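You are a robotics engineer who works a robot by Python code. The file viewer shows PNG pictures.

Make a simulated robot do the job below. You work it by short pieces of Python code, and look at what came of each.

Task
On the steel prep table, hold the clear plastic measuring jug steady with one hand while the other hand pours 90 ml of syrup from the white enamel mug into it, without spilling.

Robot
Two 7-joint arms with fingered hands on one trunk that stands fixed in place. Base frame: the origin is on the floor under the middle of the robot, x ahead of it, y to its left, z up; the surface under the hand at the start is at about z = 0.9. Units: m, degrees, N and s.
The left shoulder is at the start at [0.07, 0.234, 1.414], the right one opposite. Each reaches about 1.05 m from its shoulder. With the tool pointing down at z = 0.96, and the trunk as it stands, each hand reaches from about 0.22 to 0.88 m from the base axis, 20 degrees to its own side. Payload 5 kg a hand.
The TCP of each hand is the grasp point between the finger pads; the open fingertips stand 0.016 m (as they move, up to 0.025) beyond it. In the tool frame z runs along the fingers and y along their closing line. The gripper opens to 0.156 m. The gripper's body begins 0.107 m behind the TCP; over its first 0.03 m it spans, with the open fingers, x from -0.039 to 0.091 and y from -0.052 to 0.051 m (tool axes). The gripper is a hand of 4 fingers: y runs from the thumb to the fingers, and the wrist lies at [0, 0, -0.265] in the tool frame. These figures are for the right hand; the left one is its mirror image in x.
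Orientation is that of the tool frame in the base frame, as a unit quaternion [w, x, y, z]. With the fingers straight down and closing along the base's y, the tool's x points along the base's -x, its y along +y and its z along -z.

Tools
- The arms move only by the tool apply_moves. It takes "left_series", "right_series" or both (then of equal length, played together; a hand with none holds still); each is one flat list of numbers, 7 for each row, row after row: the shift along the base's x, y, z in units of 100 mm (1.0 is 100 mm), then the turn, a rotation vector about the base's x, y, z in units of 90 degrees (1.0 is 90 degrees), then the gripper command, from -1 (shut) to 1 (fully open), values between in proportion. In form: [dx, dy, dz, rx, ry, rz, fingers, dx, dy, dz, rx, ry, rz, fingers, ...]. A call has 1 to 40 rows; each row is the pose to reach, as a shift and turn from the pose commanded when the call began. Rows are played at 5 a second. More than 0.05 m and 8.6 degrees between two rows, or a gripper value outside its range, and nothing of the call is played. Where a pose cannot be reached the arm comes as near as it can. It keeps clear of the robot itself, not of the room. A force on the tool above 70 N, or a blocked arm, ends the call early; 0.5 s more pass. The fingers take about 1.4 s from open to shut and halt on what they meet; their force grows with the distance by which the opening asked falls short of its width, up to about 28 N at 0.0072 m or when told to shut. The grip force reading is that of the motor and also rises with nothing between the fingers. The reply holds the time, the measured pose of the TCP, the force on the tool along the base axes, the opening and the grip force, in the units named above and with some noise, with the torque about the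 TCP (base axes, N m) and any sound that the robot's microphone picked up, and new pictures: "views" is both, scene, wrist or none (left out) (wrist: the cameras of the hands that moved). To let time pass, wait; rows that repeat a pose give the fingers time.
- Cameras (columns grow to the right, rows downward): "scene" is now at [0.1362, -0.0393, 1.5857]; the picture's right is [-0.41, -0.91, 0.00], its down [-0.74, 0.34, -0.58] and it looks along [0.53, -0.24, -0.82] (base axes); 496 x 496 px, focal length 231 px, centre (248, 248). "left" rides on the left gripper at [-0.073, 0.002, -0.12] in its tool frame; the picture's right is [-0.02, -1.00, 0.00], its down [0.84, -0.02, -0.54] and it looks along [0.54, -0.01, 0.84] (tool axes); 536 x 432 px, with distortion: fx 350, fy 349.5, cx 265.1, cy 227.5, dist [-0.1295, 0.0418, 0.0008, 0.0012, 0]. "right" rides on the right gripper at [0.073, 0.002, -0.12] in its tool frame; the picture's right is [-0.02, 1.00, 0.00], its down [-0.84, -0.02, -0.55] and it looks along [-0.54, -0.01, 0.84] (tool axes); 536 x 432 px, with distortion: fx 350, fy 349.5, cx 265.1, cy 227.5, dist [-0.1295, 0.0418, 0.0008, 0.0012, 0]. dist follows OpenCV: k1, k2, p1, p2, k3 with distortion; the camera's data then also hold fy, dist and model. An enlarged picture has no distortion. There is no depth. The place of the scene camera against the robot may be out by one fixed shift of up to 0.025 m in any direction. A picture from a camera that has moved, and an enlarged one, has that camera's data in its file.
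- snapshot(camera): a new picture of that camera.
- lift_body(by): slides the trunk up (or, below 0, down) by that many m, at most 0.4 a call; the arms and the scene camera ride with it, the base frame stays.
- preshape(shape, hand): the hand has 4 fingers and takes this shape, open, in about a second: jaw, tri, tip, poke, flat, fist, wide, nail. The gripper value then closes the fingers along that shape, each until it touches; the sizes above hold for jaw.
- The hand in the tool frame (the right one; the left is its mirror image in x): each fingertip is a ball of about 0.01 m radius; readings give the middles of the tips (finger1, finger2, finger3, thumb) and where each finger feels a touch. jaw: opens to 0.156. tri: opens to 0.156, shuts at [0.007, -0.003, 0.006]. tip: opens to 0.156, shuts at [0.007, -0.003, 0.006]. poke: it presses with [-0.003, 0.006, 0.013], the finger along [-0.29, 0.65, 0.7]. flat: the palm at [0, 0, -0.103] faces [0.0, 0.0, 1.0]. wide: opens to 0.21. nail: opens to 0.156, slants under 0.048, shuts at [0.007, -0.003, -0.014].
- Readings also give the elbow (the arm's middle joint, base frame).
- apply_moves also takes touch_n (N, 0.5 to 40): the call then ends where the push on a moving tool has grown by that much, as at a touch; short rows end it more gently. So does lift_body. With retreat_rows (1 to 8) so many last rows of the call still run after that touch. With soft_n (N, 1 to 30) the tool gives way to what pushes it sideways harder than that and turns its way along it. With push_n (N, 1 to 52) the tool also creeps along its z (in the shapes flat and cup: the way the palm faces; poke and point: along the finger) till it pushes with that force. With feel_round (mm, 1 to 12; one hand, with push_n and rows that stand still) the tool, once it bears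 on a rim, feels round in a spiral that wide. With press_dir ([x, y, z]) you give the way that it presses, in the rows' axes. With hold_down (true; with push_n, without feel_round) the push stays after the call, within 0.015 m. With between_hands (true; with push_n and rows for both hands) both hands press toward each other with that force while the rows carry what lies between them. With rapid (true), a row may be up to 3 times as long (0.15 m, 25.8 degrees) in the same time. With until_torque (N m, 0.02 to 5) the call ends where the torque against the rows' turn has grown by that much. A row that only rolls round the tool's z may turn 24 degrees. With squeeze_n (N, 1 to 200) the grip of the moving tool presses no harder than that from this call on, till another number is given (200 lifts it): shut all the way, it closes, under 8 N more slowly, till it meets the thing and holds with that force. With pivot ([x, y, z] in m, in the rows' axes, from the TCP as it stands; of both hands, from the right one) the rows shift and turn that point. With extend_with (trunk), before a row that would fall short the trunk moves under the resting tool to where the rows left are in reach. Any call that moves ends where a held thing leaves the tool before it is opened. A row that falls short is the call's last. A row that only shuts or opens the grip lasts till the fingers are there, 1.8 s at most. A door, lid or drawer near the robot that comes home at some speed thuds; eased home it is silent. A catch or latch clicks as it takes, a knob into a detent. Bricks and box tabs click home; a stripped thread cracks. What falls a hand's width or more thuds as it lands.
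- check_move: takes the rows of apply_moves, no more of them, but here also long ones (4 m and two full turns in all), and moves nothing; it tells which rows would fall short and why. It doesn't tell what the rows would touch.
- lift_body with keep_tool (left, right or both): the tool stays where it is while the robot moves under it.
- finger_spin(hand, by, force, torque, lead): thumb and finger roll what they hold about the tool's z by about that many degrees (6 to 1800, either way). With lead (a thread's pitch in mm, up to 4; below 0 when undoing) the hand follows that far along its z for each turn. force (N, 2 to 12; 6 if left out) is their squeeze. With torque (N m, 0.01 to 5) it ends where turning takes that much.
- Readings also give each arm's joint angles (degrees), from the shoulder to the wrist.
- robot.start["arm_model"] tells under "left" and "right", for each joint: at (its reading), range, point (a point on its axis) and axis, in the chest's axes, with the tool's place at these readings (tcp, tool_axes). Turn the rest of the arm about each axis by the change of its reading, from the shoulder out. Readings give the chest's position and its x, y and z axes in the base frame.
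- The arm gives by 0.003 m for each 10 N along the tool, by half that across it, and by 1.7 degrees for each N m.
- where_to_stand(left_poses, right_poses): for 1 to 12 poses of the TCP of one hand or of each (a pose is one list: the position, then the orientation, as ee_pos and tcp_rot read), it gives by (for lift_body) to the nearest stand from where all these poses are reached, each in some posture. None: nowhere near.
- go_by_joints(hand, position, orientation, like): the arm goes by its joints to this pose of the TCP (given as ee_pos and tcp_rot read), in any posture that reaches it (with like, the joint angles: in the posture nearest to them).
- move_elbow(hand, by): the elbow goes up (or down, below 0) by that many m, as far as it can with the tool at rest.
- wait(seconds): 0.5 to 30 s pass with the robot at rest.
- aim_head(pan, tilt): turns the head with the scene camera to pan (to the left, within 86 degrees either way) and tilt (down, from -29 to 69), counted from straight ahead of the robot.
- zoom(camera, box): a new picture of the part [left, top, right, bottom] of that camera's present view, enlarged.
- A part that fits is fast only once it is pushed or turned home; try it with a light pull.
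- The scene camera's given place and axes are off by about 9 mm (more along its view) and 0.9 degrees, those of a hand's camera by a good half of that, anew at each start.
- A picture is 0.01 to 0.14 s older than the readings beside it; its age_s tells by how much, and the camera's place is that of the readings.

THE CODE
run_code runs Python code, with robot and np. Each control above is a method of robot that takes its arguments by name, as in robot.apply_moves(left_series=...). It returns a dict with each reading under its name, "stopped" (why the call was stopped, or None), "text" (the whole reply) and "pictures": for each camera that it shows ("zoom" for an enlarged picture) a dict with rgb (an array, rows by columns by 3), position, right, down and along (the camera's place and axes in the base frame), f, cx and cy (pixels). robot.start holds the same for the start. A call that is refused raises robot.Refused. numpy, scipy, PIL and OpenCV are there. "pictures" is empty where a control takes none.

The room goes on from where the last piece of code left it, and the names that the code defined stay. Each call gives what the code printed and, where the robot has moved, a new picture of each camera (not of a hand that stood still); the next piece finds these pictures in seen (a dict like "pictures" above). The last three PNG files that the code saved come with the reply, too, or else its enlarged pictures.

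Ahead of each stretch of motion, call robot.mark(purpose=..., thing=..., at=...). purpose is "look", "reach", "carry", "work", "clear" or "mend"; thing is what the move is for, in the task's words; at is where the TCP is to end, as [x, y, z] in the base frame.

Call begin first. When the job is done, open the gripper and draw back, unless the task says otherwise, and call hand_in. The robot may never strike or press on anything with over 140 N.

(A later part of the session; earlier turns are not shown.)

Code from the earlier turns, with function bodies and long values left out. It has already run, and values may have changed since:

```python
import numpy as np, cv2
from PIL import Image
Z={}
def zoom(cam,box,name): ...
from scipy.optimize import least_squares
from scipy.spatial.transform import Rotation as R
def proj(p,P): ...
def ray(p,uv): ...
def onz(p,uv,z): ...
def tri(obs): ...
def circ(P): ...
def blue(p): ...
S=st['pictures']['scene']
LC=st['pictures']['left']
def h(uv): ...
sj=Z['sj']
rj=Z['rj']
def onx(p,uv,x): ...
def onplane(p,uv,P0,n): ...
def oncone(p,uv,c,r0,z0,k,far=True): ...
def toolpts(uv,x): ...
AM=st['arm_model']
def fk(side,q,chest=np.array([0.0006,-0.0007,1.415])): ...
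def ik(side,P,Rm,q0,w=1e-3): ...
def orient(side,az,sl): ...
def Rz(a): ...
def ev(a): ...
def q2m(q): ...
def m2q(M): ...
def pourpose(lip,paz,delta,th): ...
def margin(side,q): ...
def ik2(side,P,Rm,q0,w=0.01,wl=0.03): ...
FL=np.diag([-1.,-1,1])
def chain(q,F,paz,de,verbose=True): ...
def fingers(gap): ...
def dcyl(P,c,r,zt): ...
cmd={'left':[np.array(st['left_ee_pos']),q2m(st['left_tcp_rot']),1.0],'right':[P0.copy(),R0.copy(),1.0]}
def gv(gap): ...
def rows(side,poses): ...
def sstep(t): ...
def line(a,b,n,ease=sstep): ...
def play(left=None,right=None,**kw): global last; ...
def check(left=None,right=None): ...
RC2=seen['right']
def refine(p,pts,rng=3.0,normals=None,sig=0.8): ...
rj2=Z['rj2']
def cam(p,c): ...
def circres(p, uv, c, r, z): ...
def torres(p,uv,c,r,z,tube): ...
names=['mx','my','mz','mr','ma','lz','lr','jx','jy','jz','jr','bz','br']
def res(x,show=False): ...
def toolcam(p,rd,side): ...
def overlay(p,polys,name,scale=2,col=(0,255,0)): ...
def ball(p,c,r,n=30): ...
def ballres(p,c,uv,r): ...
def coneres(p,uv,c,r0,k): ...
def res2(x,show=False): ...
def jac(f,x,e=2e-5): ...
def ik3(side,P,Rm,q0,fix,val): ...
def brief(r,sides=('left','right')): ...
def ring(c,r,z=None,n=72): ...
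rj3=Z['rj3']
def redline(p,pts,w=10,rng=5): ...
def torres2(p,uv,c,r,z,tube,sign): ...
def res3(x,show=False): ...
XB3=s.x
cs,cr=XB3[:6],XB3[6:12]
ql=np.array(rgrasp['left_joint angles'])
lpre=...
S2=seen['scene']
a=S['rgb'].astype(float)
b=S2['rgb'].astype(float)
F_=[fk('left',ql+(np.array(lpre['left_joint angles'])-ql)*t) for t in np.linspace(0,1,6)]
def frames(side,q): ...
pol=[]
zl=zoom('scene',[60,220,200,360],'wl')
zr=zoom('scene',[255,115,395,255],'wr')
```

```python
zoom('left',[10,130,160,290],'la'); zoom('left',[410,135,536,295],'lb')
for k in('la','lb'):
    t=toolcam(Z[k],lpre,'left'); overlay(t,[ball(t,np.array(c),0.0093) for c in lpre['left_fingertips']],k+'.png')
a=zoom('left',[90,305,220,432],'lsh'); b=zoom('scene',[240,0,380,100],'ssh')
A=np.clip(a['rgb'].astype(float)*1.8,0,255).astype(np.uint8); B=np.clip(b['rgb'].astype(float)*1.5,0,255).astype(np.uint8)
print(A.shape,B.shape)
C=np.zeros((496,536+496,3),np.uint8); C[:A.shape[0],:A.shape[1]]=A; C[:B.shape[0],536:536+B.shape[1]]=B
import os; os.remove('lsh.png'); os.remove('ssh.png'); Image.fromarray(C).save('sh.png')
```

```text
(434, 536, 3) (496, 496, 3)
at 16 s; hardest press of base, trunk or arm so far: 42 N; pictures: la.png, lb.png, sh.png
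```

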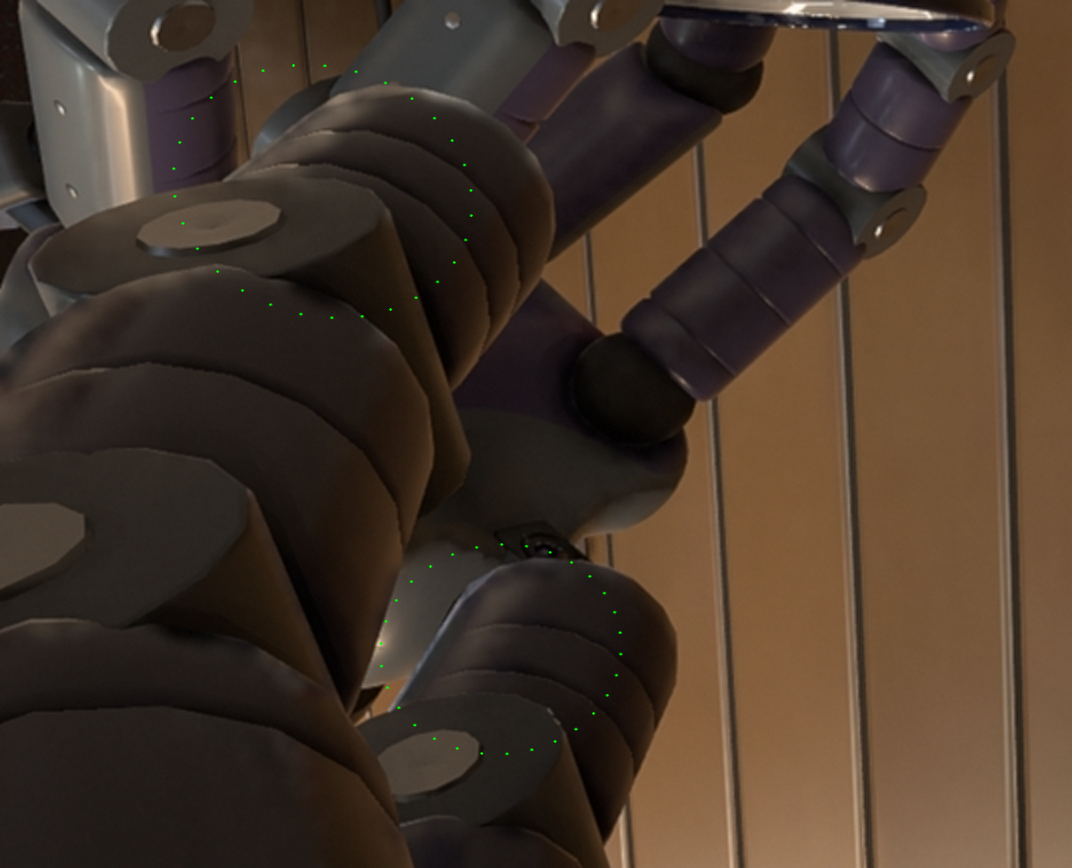

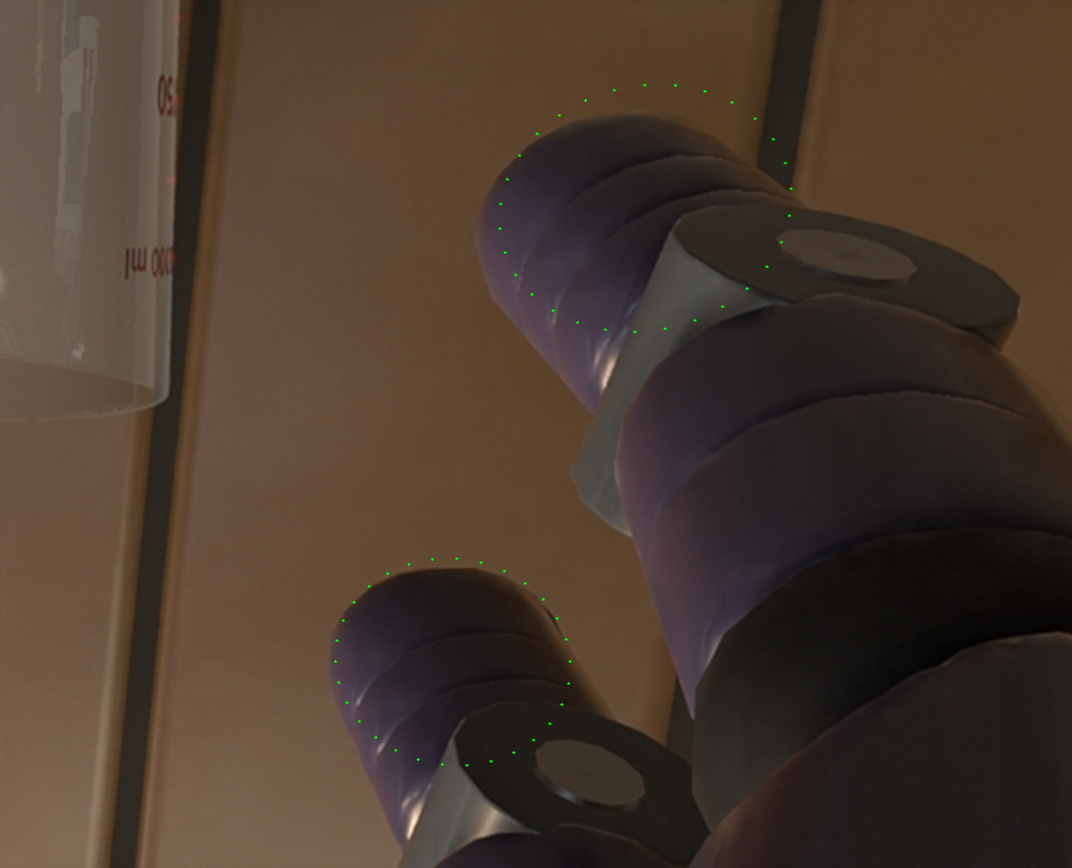

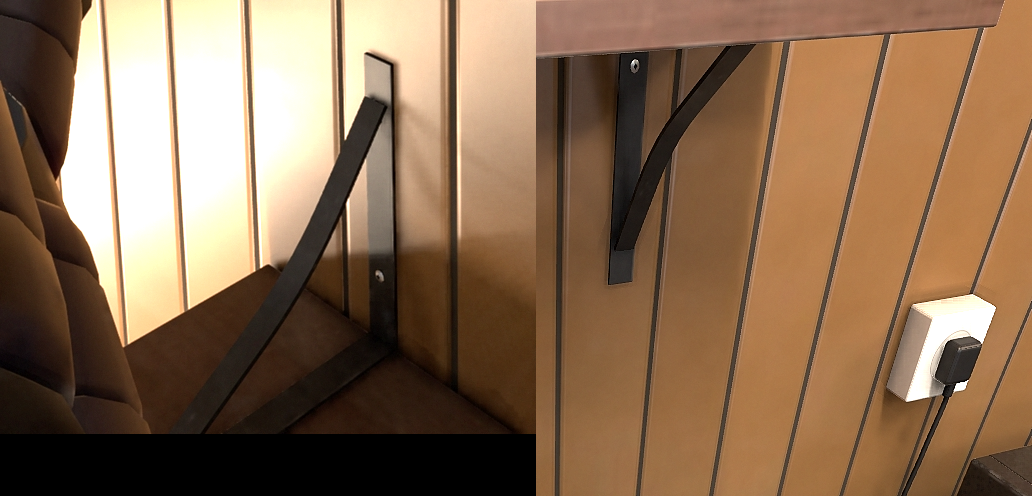

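```python
lft=np.array(lpre['left_fingertips']); tla=toolcam(Z['la'],lpre,'left'); tlb=toolcam(Z['lb'],lpre,'left'); lj=Z['lj']
FL_=[(tla,lft[0],h([(555,222),(535,160),(490,115),(410,86)])),(tla,lft[1],h([(677,660),(660,608),(615,570),(560,559)])),
     (tlb,lft[3],h([(477,230),(495,178),(555,132),(630,112)])),(tlb,lft[2],h([(331,655),(347,610),(395,577),(460,567)]))]
FL_=[(p,c,refine(p,uv,3)) for p,c,uv in FL_]
ljs=refine(lj,h([(309,220),(297,350),(280,540),(264,720),(762,170),(757,350),(752,560),(747,760)]),3,np.array([[1.,0]]*8))
ljr=h([(258,775),(300,793),(400,807),(520,813),(620,815),(700,811),(745,800),(560,759),(660,766),(720,780)])
ljb=h([(400,112),(460,95),(540,86),(620,93),(690,118),(712,148)])
v3=dict(zip(names,XB3[12:25])); r0j,kj=XB3[-9],XB3[-8]; JC=np.array([v3['jx'],v3['jy']])
def resl(x,show=False):
    cl=x[:6]; j=JC+x[7:9]; dz=x[9]; o={}
    o['p']=np.r_[cl[:3]/0.004,cl[3:]/0.007,(x[6]-0.0095)/0.0007,x[7:10]/0.0015]
    o['ft']=np.concatenate([ballres(cam(p,cl),c,uv,x[6]) for p,c,uv in FL_])
    o['s']=coneres(cam(lj,cl),ljs,j,r0j,kj)/0.0004
    o['r']=circres(cam(lj,cl),ljr,j,v3['jr'],v3['jz']+dz)/2; o['b']=circres(cam(lj,cl),ljb,j,v3['br'],v3['bz']+dz)/2
    if show: print({n:round(float(np.sqrt((a**2).mean())),2) for n,a in o.items()},x.round(4))
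    return np.concatenate(list(o.values()))
s=least_squares(resl,np.r_[np.zeros(6),0.0095,0,0,0],jac=lambda x:jac(resl,x),x_scale=0.001,loss='soft_l1'); resl(s.x,True); cl=s.x[:6]; dj=s.x[7:10]
HM=tri([(cam(lj,cl),h((357,430))),(cam(rj3,cr),h((896,420)))]); print('handle mid',HM)
print('handle end',tri([(cam(lj,cl),h((368,180))),(cam(rj3,cr),h((873,178)))]))
print('edges',onx(cam(lj,cl),h([(297,430),(415,430)]),HM[0][0]).round(4))
lsh,ssh=Z['lsh'],Z['ssh']
print('bracket foot',tri([(cam(lsh,cl),np.array((379,57))),(cam(ssh,cs),np.array((620-536,283)))]))
print('screw',tri([(cam(lsh,cl),np.array((380,276))),(cam(ssh,cs),np.array((635-536,65)))]))
print('shelf at wall',onx(cam(lsh,cl),[(272,265),(398,352),(530,433)],0.90).round(3))
for z in (1.47,1.48,1.49,1.5): print(z,onz(cam(ssh,cs),[(0,57),(460,25)],z).round(3),onz(cam(lsh,cl),[(125,345)],z).round(3))
```

```text
{'p': 0.58, 'ft': 0.81, 's': 0.25, 'r': 0.83, 'b': 0.89} [-0.0028 -0.001  -0.0057  0.0024  0.0023  0.0021  0.0098 -0.0006 -0.0006
  0.    ]
handle mid (array([ 0.72101085, -0.09974443,  0.97796374]), [array([2.3, 9.6]), array([ 1.3, -8.9])])
handle end (array([ 0.72256022, -0.10153519,  0.93307254]), [array([0.2, 0.5]), array([ 0.1, -0.4])])
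edges [[ 0.721  -0.1141  0.9737]
 [ 0.721  -0.0889  0.9755]]
bracket foot (array([ 0.89726543, -0.43023422,  1.30062304]), [array([-0.8, -0.3]), array([-0.5, -0.3])])
screw (array([ 0.89455268, -0.43028704,  1.44181157]), [array([-1.1, -0.5]), array([-0.9, -0.6])])
shelf at wall [[ 0.9   -0.549  1.493]
 [ 0.9   -0.42   1.493]
 [ 0.9   -0.312  1.486]]
1.47 [[ 0.775 -0.301  1.47 ]
 [ 0.769 -0.654  1.47 ]] [[ 0.786 -0.526  1.47 ]]
1.48 [[ 0.716 -0.277  1.48 ]
 [ 0.711 -0.598  1.48 ]] [[ 0.792 -0.538  1.48 ]]
1.49 [[ 0.656 -0.253  1.49 ]
 [ 0.652 -0.541  1.49 ]] [[ 0.798 -0.55   1.49 ]]
1.5 [[ 0.597 -0.229  1.5  ]
 [ 0.593 -0.485  1.5  ]] [[ 0.803 -0.562  1.5  ]]
at 16 s; hardest press of base, trunk or arm so far: 42 N; pictures: none, as the robot has not moved
```

```python
Lp=np.array([0.7235,-0.1018,0.976]); LR=orient('left',-22,22)@FL
path=line(cmd['left'],[Lp,LR,gv(0.055)],9)
for i,p in enumerate(path): p[2]=1+(gv(0.055)-1)*min(1,(i+1)/4)
print(check(left=path))
robot.mark(purpose='reach',thing='clear plastic measuring jug',at=[float(x) for x in Lp])
r=play(left=path); print(r['text']); lat=r
zoom('scene',[150,160,250,260],'sg')
```

```text
every row is in reach
left fingertips at the last pose, as now bent (base frame): [[0.688, -0.182, 0.953], [0.703, -0.189, 0.994], [0.769, -0.025, 0.994], [0.754, -0.019, 0.953]]
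time_s: 18.0
left_ee_pos: [0.7229, -0.1021, 0.9766]
left_tcp_rot: [0.107, 0.813, -0.157, 0.55]
left_ft_force: [0.7, 0.3, -0.3]
left_wrist_torque: [0.0, 0.01, -0.02]
left_finger_gap: 0.0511
left_gripper_force: 0.1
left_shape: jaw
left_fingertips: [[-0.0224, 0.0336, 0.0056], [0.0217, 0.0341, 0.0058], [0.0218, -0.0339, 0.0062], [-0.0215, -0.0361, 0.0062]]
left_joint angles: [42.7, 25.3, -86.9, 85.5, -31.1, -41.6, 4.8]
left_elbow: [0.2969, 0.3521, 1.1721]
right_ee_pos: [0.6898, -0.2618, 0.9551]
right_tcp_rot: [0.293, -0.484, 0.806, 0.174]
right_ft_force: [0.2, 0.1, 0.4]
right_wrist_torque: [-0.09, 0.04, -0.01]
right_finger_gap: 0.0683
right_gripper_force: 20.1
right_shape: jaw
right_fingertips: [[0.0223, 0.0461, 0.0056], [-0.0229, 0.0403, 0.0058], [-0.0221, -0.0402, 0.0053], [0.0218, -0.0457, 0.0055]]
right_touch: [[0.0209, 0.0388, 0.0063], [-0.0193, 0.035, 0.0031], [-0.0183, -0.0348, 0.0035], [0.021, -0.0393, 0.0079]]
right_joint angles: [46.3, 60.8, -68.8, 75.4, -65.0, 46.7, 18.8]
right_elbow: [0.2213, -0.5232, 1.2857]
left joints allow a turn about the tool's z of: [220.0, -160.0]
trunk travel left (down, up): [-0.8, 0.14]
chest position: [0.0011, -0.0005, 1.4135]
chest axes: [[1.0, 0.0, -0.0001], [0.0, 1.0, 0.0001], [0.0001, -0.0001, 1.0]]
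head pan, tilt: [-24.4, 54.6]
hardest press of base, trunk or arm so far: 42 N
at 18 s; hardest press of base, trunk or arm so far: 42 N; pictures: scene, left, sg.png
```

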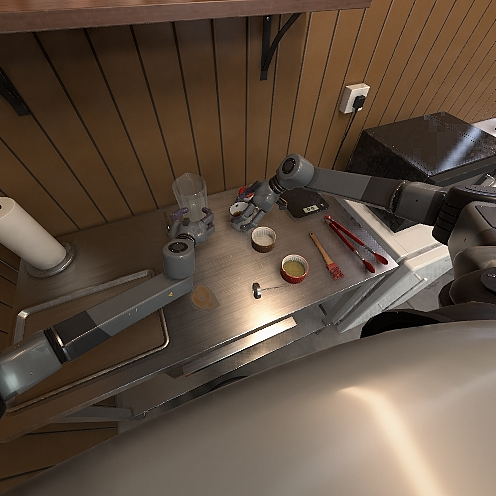

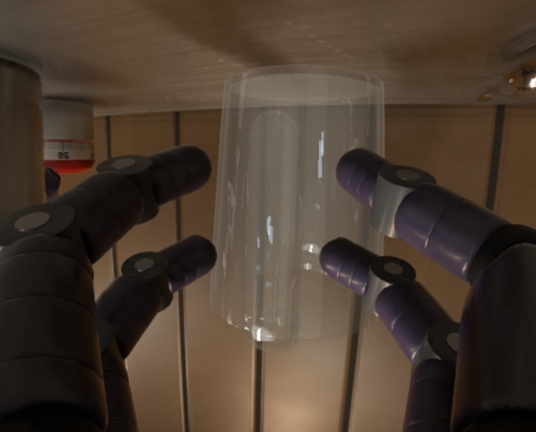

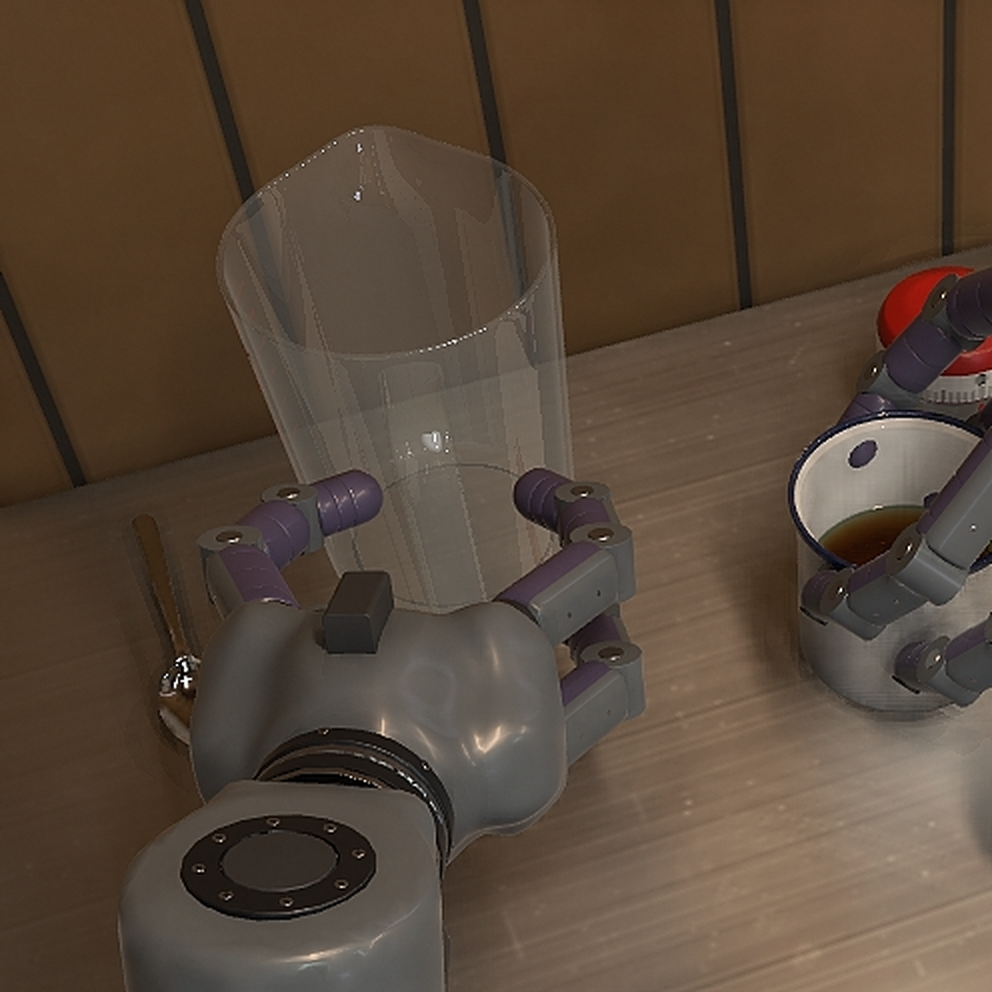

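```python
lh=zoom('left',[195,55,400,360],'lh'); LC3=seen['left']
Hc=np.array([0.7210,-0.1014,0.987])
pc=cam(lh,cl)
hl=[Hc+s*0.0118*ev(80.3)+t*np.array([-0.045,0.008,1]) for s in(-1,1) for t in np.linspace(-0.05,0.03,12)]
overlay(lh,[proj(pc,np.array(hl)),proj(pc,ring(JC+dj[:2],v3['jr'],v3['jz'])),proj(pc,ring(JC+dj[:2],v3['br'],v3['bz']))],'lh.png')
LR2=orient('left',-14,12)@FL; Lp2=Hc-0.006*LR2[:,2]; print(Lp2)
path=line(cmd['left'],[Lp2,LR2,gv(0.04)],4); print(check(left=path))
q=np.array(lat['left_joint angles']); q,e2=ik2('left',Lp2,LR2,q); print(q.round(),fk('left',q)[2].round(3),frames('left',q)[5])
```

```text
[ 0.71530545 -0.09998019  0.98824747]
every row is in reach
left fingertips at the last pose, as now bent (base frame): [[0.708, -0.133, 0.965], [0.717, -0.136, 1.008], [0.734, -0.07, 1.008], [0.725, -0.065, 0.965]]
[ 35.  21. -82.  81. -50. -49.  15.] [[ 0.07   0.156  1.415]
 [ 0.07   0.233  1.415]
 [ 0.127  0.271  1.335]
 [ 0.27   0.329  1.14 ]
 [ 0.34   0.229  1.073]
 [ 0.464 -0.037  1.043]
 [ 0.516 -0.05   1.032]] [-0.13319431  0.29683548 -0.94557956]
at 18 s; hardest press of base, trunk or arm so far: 42 N; pictures: scene, lh.png
```

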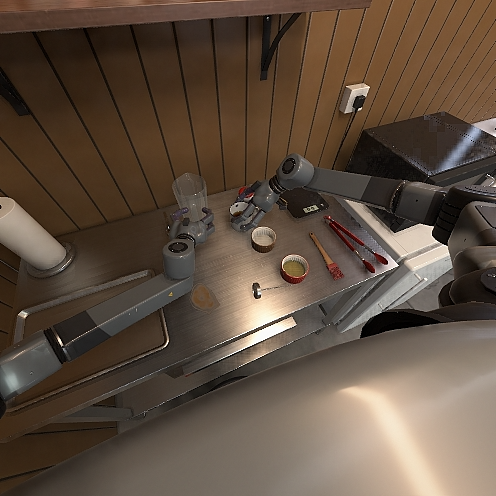

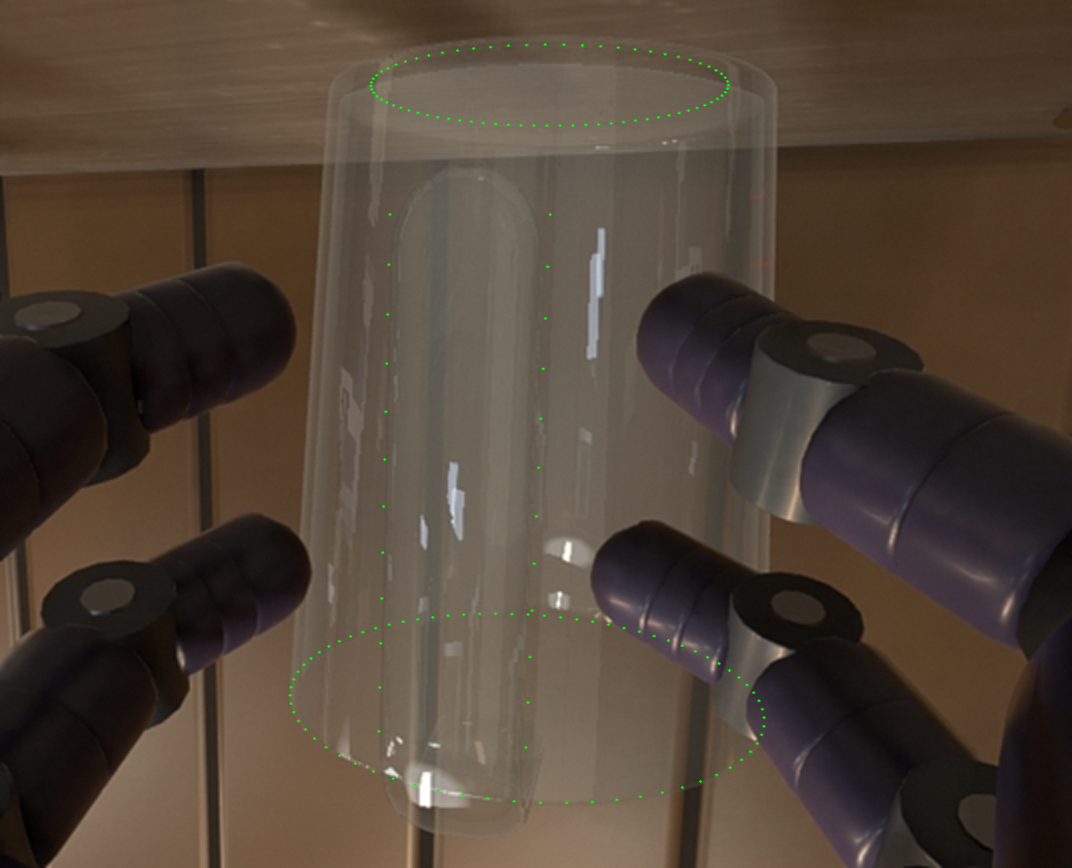

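```python
Lp2=Lp2+np.array([0,0.0003,0])
robot.mark(purpose='reach',thing='clear plastic measuring jug',at=[float(x) for x in Lp2])
path=line(cmd['left'],[Lp2,LR2,gv(0.04)],3)+[[Lp2,LR2,gv(0.036)],[Lp2,LR2,-1.0],[Lp2,LR2,-1.0]]
r=play(left=path,squeeze_n=10); print(r['text']); lgr=r
lh2=zoom('left',[170,0,380,330],'lh2'); pc=cam(lh2,cl)
overlay(lh2,[proj(pc,np.array(hl)),proj(pc,ring(JC+dj[:2],v3['jr'],v3['jz'])),proj(pc,ring(JC+dj[:2],v3['br'],v3['bz']))],'lh2.png')
zoom('scene',[150,160,250,260],'sg')
```

```text
time_s: 21.6
left_ee_pos: [0.7142, -0.098, 0.9896]
left_tcp_rot: [0.074, 0.773, -0.094, 0.623]
left_ft_force: [1.0, 0.7, -0.3]
left_mean force: [-0.05, 0.01, 0.17]
left_wrist_torque: [0.01, 0.16, 0.02]
left_finger_gap: 0.0176
left_gripper_force: 10.3
left_shape: jaw
left_fingertips: [[-0.0216, 0.0171, 0.006], [0.023, 0.0151, 0.0052], [0.0222, -0.0136, 0.0046], [-0.0219, -0.017, 0.0047]]
left_touch: [[-0.0211, 0.0109, 0.0094], [0.0223, 0.0089, 0.0007], [0.0208, -0.0098, -0.0013], [-0.0222, -0.0111, 0.0075]]
left_joint angles: [37.9, 21.7, -85.2, 81.7, -47.6, -51.2, 15.9]
left_elbow: [0.2786, 0.3329, 1.148]
right_ee_pos: [0.6899, -0.2618, 0.955]
right_tcp_rot: [0.292, -0.484, 0.806, 0.174]
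right_ft_force: [0.5, -0.7, 1.5]
right_mean force: [-0.62, -0.05, 0.35]
right_wrist_torque: [-0.11, 0.07, -0.04]
right_finger_gap: 0.0683
right_gripper_force: 19.7
right_shape: jaw
right_fingertips: [[0.0223, 0.0461, 0.0056], [-0.0229, 0.0403, 0.0058], [-0.0221, -0.0402, 0.0053], [0.0218, -0.0457, 0.0055]]
right_touch: [[0.0211, 0.0392, 0.0065], [-0.0191, 0.0353, 0.0035], [-0.0189, -0.0342, 0.003], [0.0214, -0.0388, 0.0071]]
right_joint angles: [46.3, 60.8, -68.8, 75.4, -65.0, 46.7, 18.8]
right_elbow: [0.2247, -0.5243, 1.2827]
left joints allow a turn about the tool's z of: [220.0, -180.0]
trunk travel left (down, up): [-0.8, 0.14]
chest position: [0.0012, -0.0005, 1.4135]
chest axes: [[1.0, 0.0, -0.0002], [0.0, 1.0, 0.0001], [0.0002, -0.0001, 1.0]]
head pan, tilt: [-24.4, 54.6]
hardest press of base, trunk or arm so far: 42 N
at 22 s; hardest press of base, trunk or arm so far: 42 N; pictures: scene, left, lh2.png, sg.png
```

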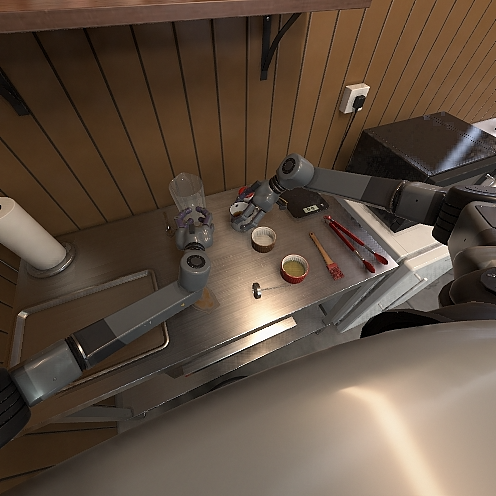

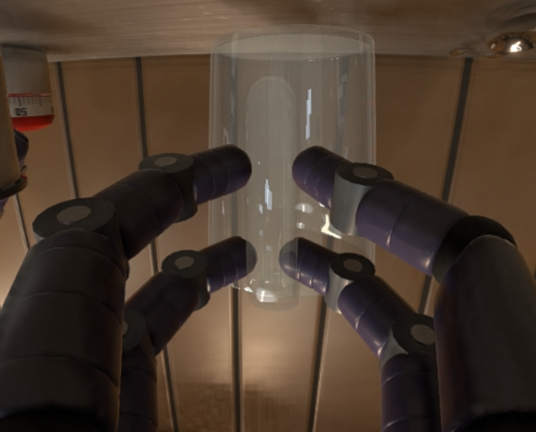

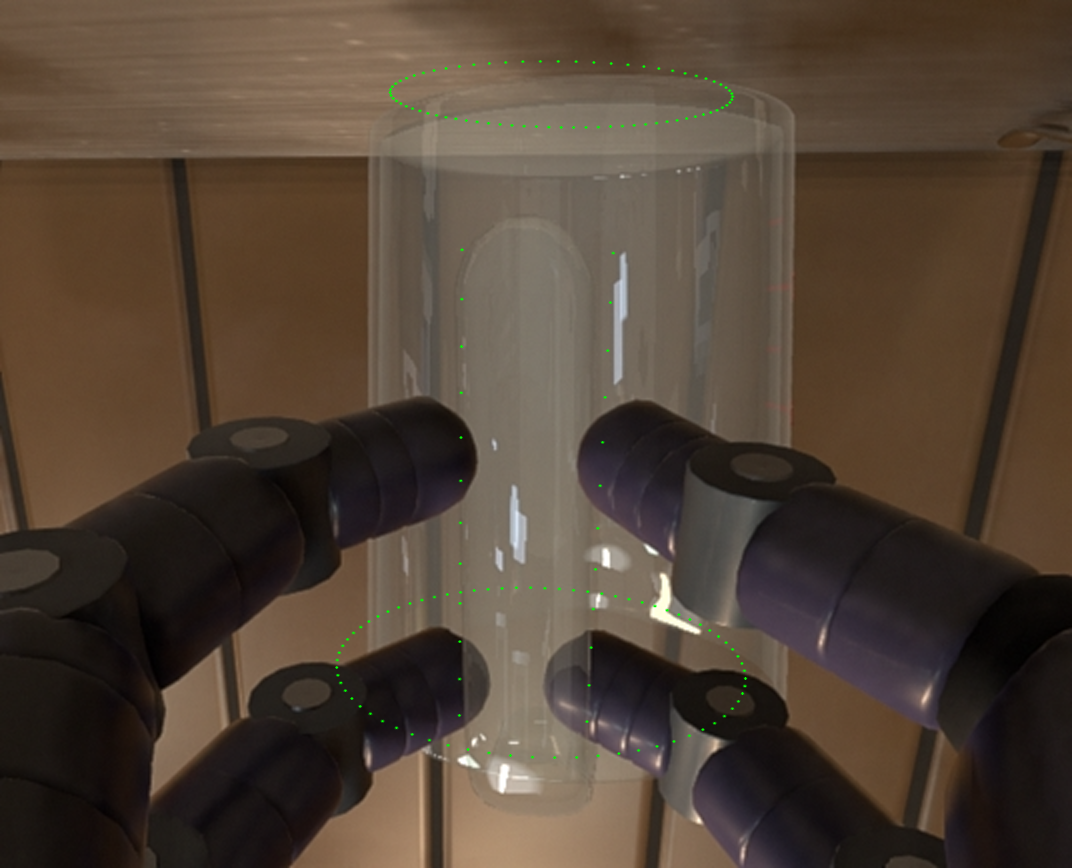

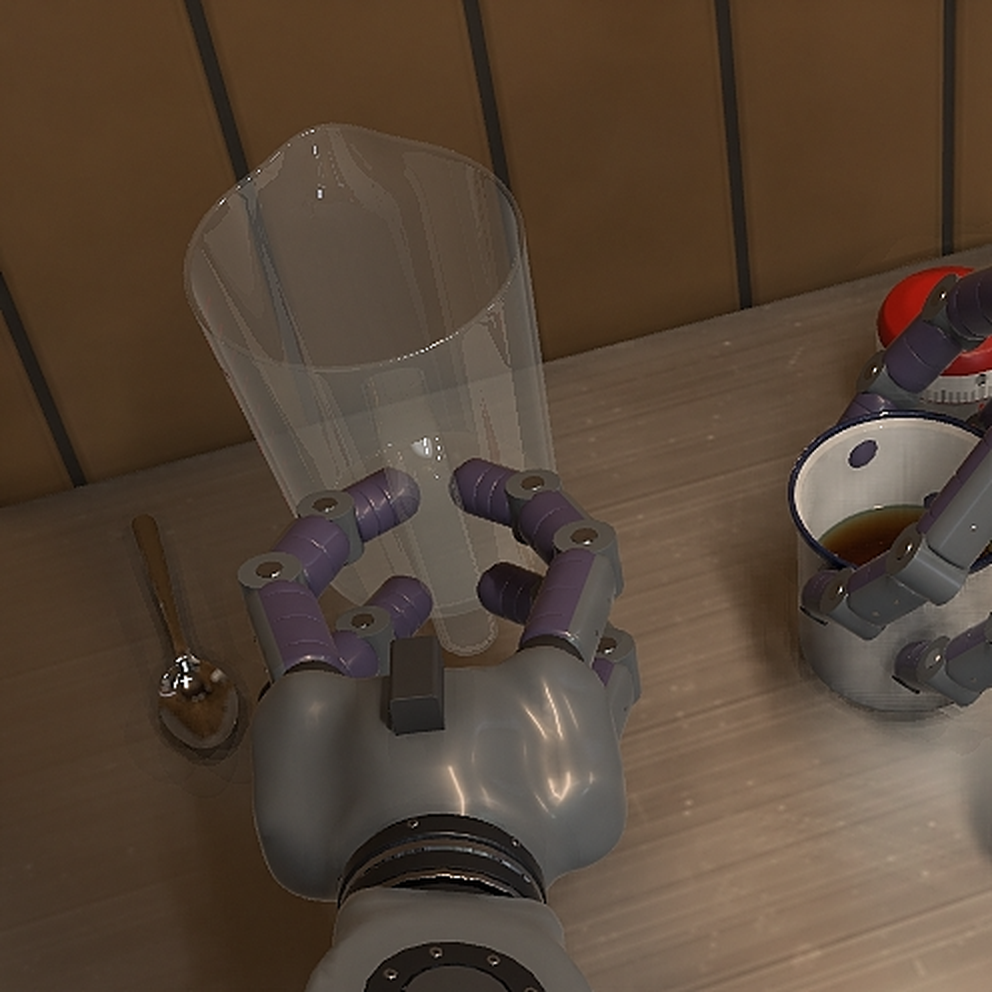

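```python
sj2=zoom('scene',[160,165,224,229],'sj2')
lb2=zoom('left',[200,10,390,130],'lb2')
lh2=Z['lh2']; Image.fromarray(cv2.resize(np.clip((lh2['rgb'].astype(float)-40)*2,0,255).astype(np.uint8),None,fx=2,fy=2,interpolation=cv2.INTER_CUBIC)).save('lh2.png')
Image.fromarray(cv2.resize(np.clip((lb2['rgb'].astype(float)-60)*3,0,255).astype(np.uint8),None,fx=2,fy=2,interpolation=cv2.INTER_CUBIC)).save('lb2.png')
```

```text
at 22 s; hardest press of base, trunk or arm so far: 42 N; pictures: sj2.png, lh2.png, lb2.png
```

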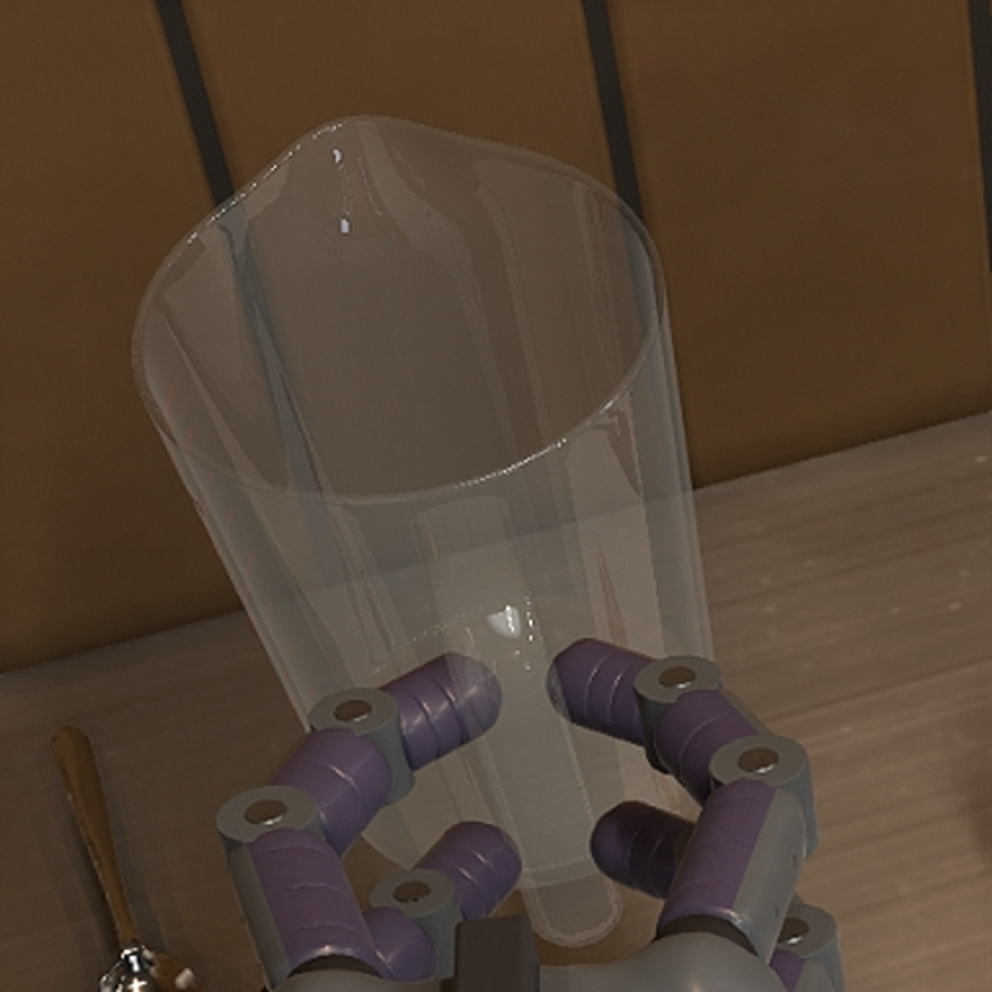

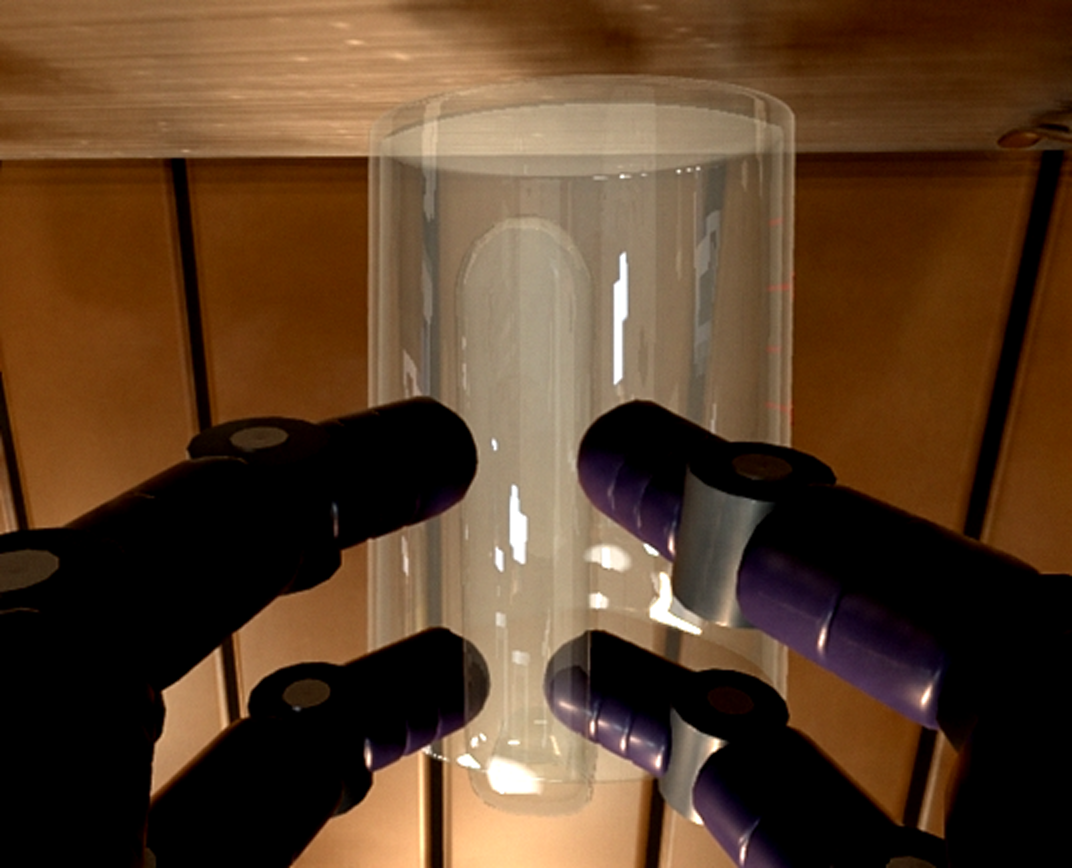

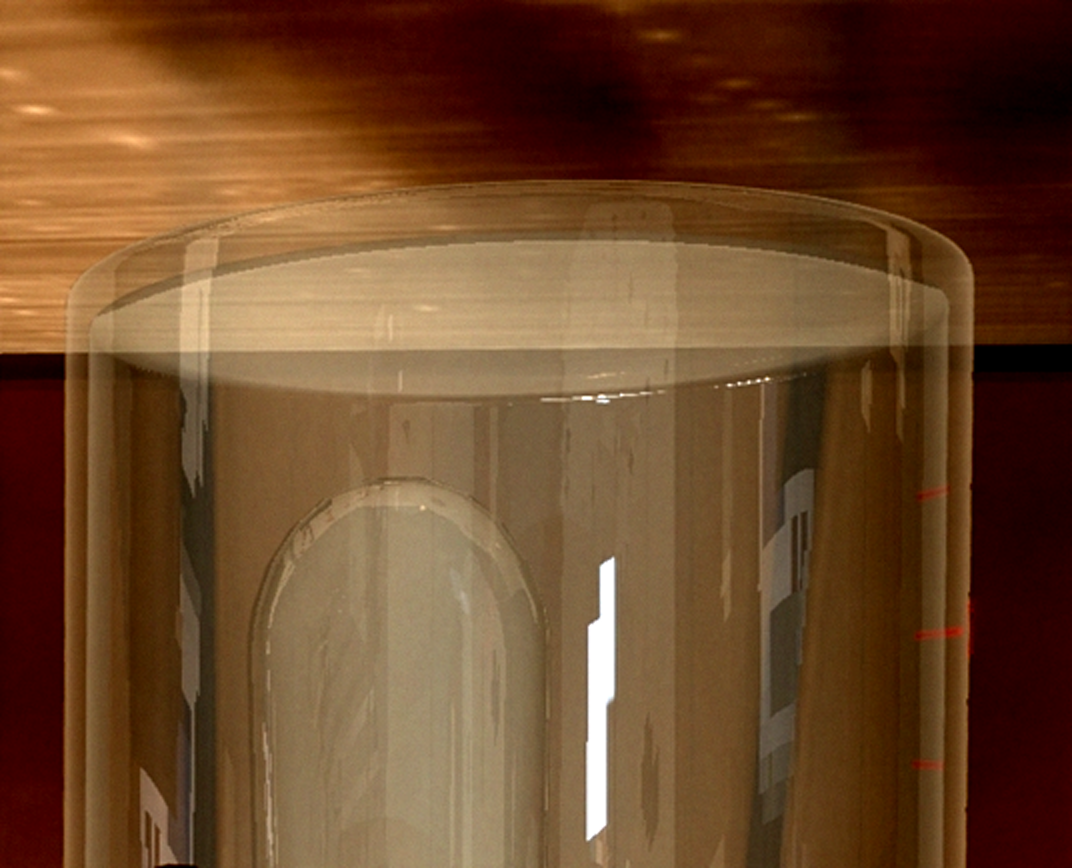

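```python
JB=np.r_[JC,v3['bz']]; MKS=XB3[37:-10].reshape(-1,3); HE=XB3[31:34]
def tojug(p,x):
    Rj=R.from_rotvec(x[3:6]).as_matrix(); q=dict(p); q['position']=Rj.T@(p['position']-JB-x[:3])+JB
    for k in('right','down','along'): q[k]=Rj.T@p[k]
    return q
rim_s2=refine(sj2,h([(215,212),(165,262),(140,310),(133,355),(145,405),(180,448),(240,481),(310,498),(390,497),(470,482),(550,450),(615,400),(655,340),(666,290),(652,240),(615,198)]),2)
sd_s2=np.r_[refine(sj2,h([(175,465),(225,570),(280,680)]),3),refine(sj2,h([(680,400),(698,520),(712,630)]),3)]
sd_l2=np.r_[refine(lh2,h([(370,200),(368,300),(368,400),(367,630),(795,200),(793,300),(791,400),(786,660)]),3,np.array([[1.,0]]*8))]
rim_l2=h([(430,753),(465,763),(610,780),(650,779),(610,610),(740,645)])
mk_l2=h([(919,497),(916,636),(913,764)])
def resj(x,show=False):
    o={}; ps=tojug(cam(sj2,cs),x); pl=tojug(cam(lh2,cl),x+np.r_[dj,0,0,0]); pb=tojug(cam(lb2,cl),x+np.r_[dj,0,0,0])
    o['rs']=circres(ps,rim_s2,JC,v3['jr'],v3['jz'])/1.5; o['ss']=coneres(ps,sd_s2,JC,r0j,kj)/0.0006
    o['sl']=coneres(pl,sd_l2,JC,r0j,kj)/0.0003; o['rl']=circres(pl,rim_l2,JC,v3['jr'],v3['jz'])/2
    o['mk']=(proj(pb,MKS[:3])-mk_l2).ravel()/2
    o['he']=(proj(ps,HE)[0]-h((575,935)))/3; o['sp']=(proj(ps,SP)[0]-h((360,116)))/3
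    if show: print({n:round(float(np.sqrt((a**2).mean())),2) for n,a in o.items()},x[:3].round(4),np.degrees(x[3:]).round(2))
    return np.concatenate(list(o.values()))
SP=tri([(cam(sj,cs),h((345,120))),(cam(rj,cr),h((432,802)))])[0]
s=least_squares(resj,np.zeros(6),jac=lambda x:jac(resj,x),x_scale=0.001,loss='soft_l1'); resj(s.x,True); xj=s.x
print(np.sqrt(np.diag(np.linalg.inv(s.jac.T@s.jac))).round(4))
Rj=R.from_rotvec(xj[3:]).as_matrix(); ft_=(ring(JB,0.046)-JB)@Rj.T+JB+xj[:3]; print('foot z',ft_[:,2].min(),ft_[:,2].max(),'axis',Rj[:,2])
```

```text
{'rs': 0.59, 'ss': 1.08, 'sl': 0.76, 'rl': 0.97, 'mk': 0.72, 'he': 0.49, 'sp': 0.99} [0.0004 0.0048 0.0056] [-2.67 -1.5   4.42]
[0.0007 0.0003 0.0003 0.0027 0.0043 0.012 ]
foot z 0.9042293256571943 0.9091491201539879 axis [-0.02800028  0.04560279  0.99856716]
at 22 s; hardest press of base, trunk or arm so far: 42 N; pictures: none, as the robot has not moved
```

```python
def seat(xj,extra=0.0006):
    ax=R.from_rotvec(xj[3:]).as_matrix()[:,2]; w=np.cross(ax,[0,0,1]); Rc=R.from_rotvec(w/np.linalg.norm(w)*np.arcsin(np.linalg.norm(w))).as_matrix(); B=JB+xj[:3]
    p,r_,g=cmd['left']; return [B+Rc@(p-B)-[0,0,xj[2]+extra],Rc@r_,-1.0]
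tg=seat(xj); print(tg[0])
robot.mark(purpose='mend',thing='clear plastic measuring jug',at=[float(x) for x in tg[0]])
r=play(left=line(cmd['left'],tg,4)+[tg]*2); print(r['text']); lseat=r
sj3=zoom('scene',[160,165,224,229],'sj3')
def enh(p,name,off,gain): Image.fromarray(cv2.resize(np.clip((p['rgb'].astype(float)-off)*gain,0,255).astype(np.uint8),None,fx=2,fy=2,interpolation=cv2.INTER_CUBIC)).save(name+'.png')
lh3=zoom('left',[170,0,380,330],'lh3'); enh(lh3,'lh3',40,2)
lb3=zoom('left',[200,10,390,130],'lb3'); enh(lb3,'lb3',60,3)
```

```text
[ 0.71763537 -0.10347482  0.98520985]
time_s: 23.4
left_ee_pos: [0.7174, -0.1033, 0.9861]
left_tcp_rot: [0.061, 0.782, -0.106, 0.611]
left_ft_force: [1.1, -0.9, 0.3]
left_mean force: [-0.08, 0.03, -0.19]
left_wrist_torque: [0.03, 0.13, 0.02]
left_finger_gap: 0.017
left_gripper_force: 10.1
left_shape: jaw
left_fingertips: [[-0.0216, 0.0171, 0.006], [0.0216, 0.013, 0.0049], [0.0222, -0.0119, 0.0056], [-0.0219, -0.017, 0.0047]]
left_touch: [[-0.0215, 0.0104, 0.0087], [0.0196, 0.0094, -0.0008], [0.0203, -0.0104, -0.0018], [-0.0224, -0.0112, 0.0072]]
left_joint angles: [38.4, 20.6, -85.2, 81.6, -43.9, -51.6, 11.2]
left_elbow: [0.2839, 0.3294, 1.1507]
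right_ee_pos: [0.6899, -0.2618, 0.955]
right_tcp_rot: [0.292, -0.484, 0.806, 0.174]
right_ft_force: [0.1, 0.2, 0.4]
right_mean force: [-0.3, -0.03, 0.8]
right_wrist_torque: [-0.1, 0.07, 0.0]
right_finger_gap: 0.0683
right_gripper_force: 19.4
right_shape: jaw
right_fingertips: [[0.0223, 0.0461, 0.0056], [-0.0229, 0.0403, 0.0058], [-0.0221, -0.0402, 0.0053], [0.0218, -0.0457, 0.0055]]
right_touch: [[0.0216, 0.0385, 0.0071], [-0.0189, 0.0341, 0.0025], [-0.0186, -0.0338, 0.0026], [0.0212, -0.0397, 0.0073]]
right_joint angles: [46.3, 60.8, -68.8, 75.4, -65.0, 46.7, 18.8]
right_elbow: [0.2247, -0.5243, 1.2827]
left joints allow a turn about the tool's z of: [220.0, -190.0]
trunk travel left (down, up): [-0.8, 0.14]
chest position: [0.0013, -0.0005, 1.4135]
chest axes: [[1.0, 0.0, -0.0003], [0.0, 1.0, 0.0002], [0.0003, -0.0002, 1.0]]
head pan, tilt: [-24.4, 54.6]
hardest press of base, trunk or arm so far: 42 N
at 23 s; hardest press of base, trunk or arm so far: 42 N; pictures: scene, left, sj3.png, lh3.png, lb3.png
```

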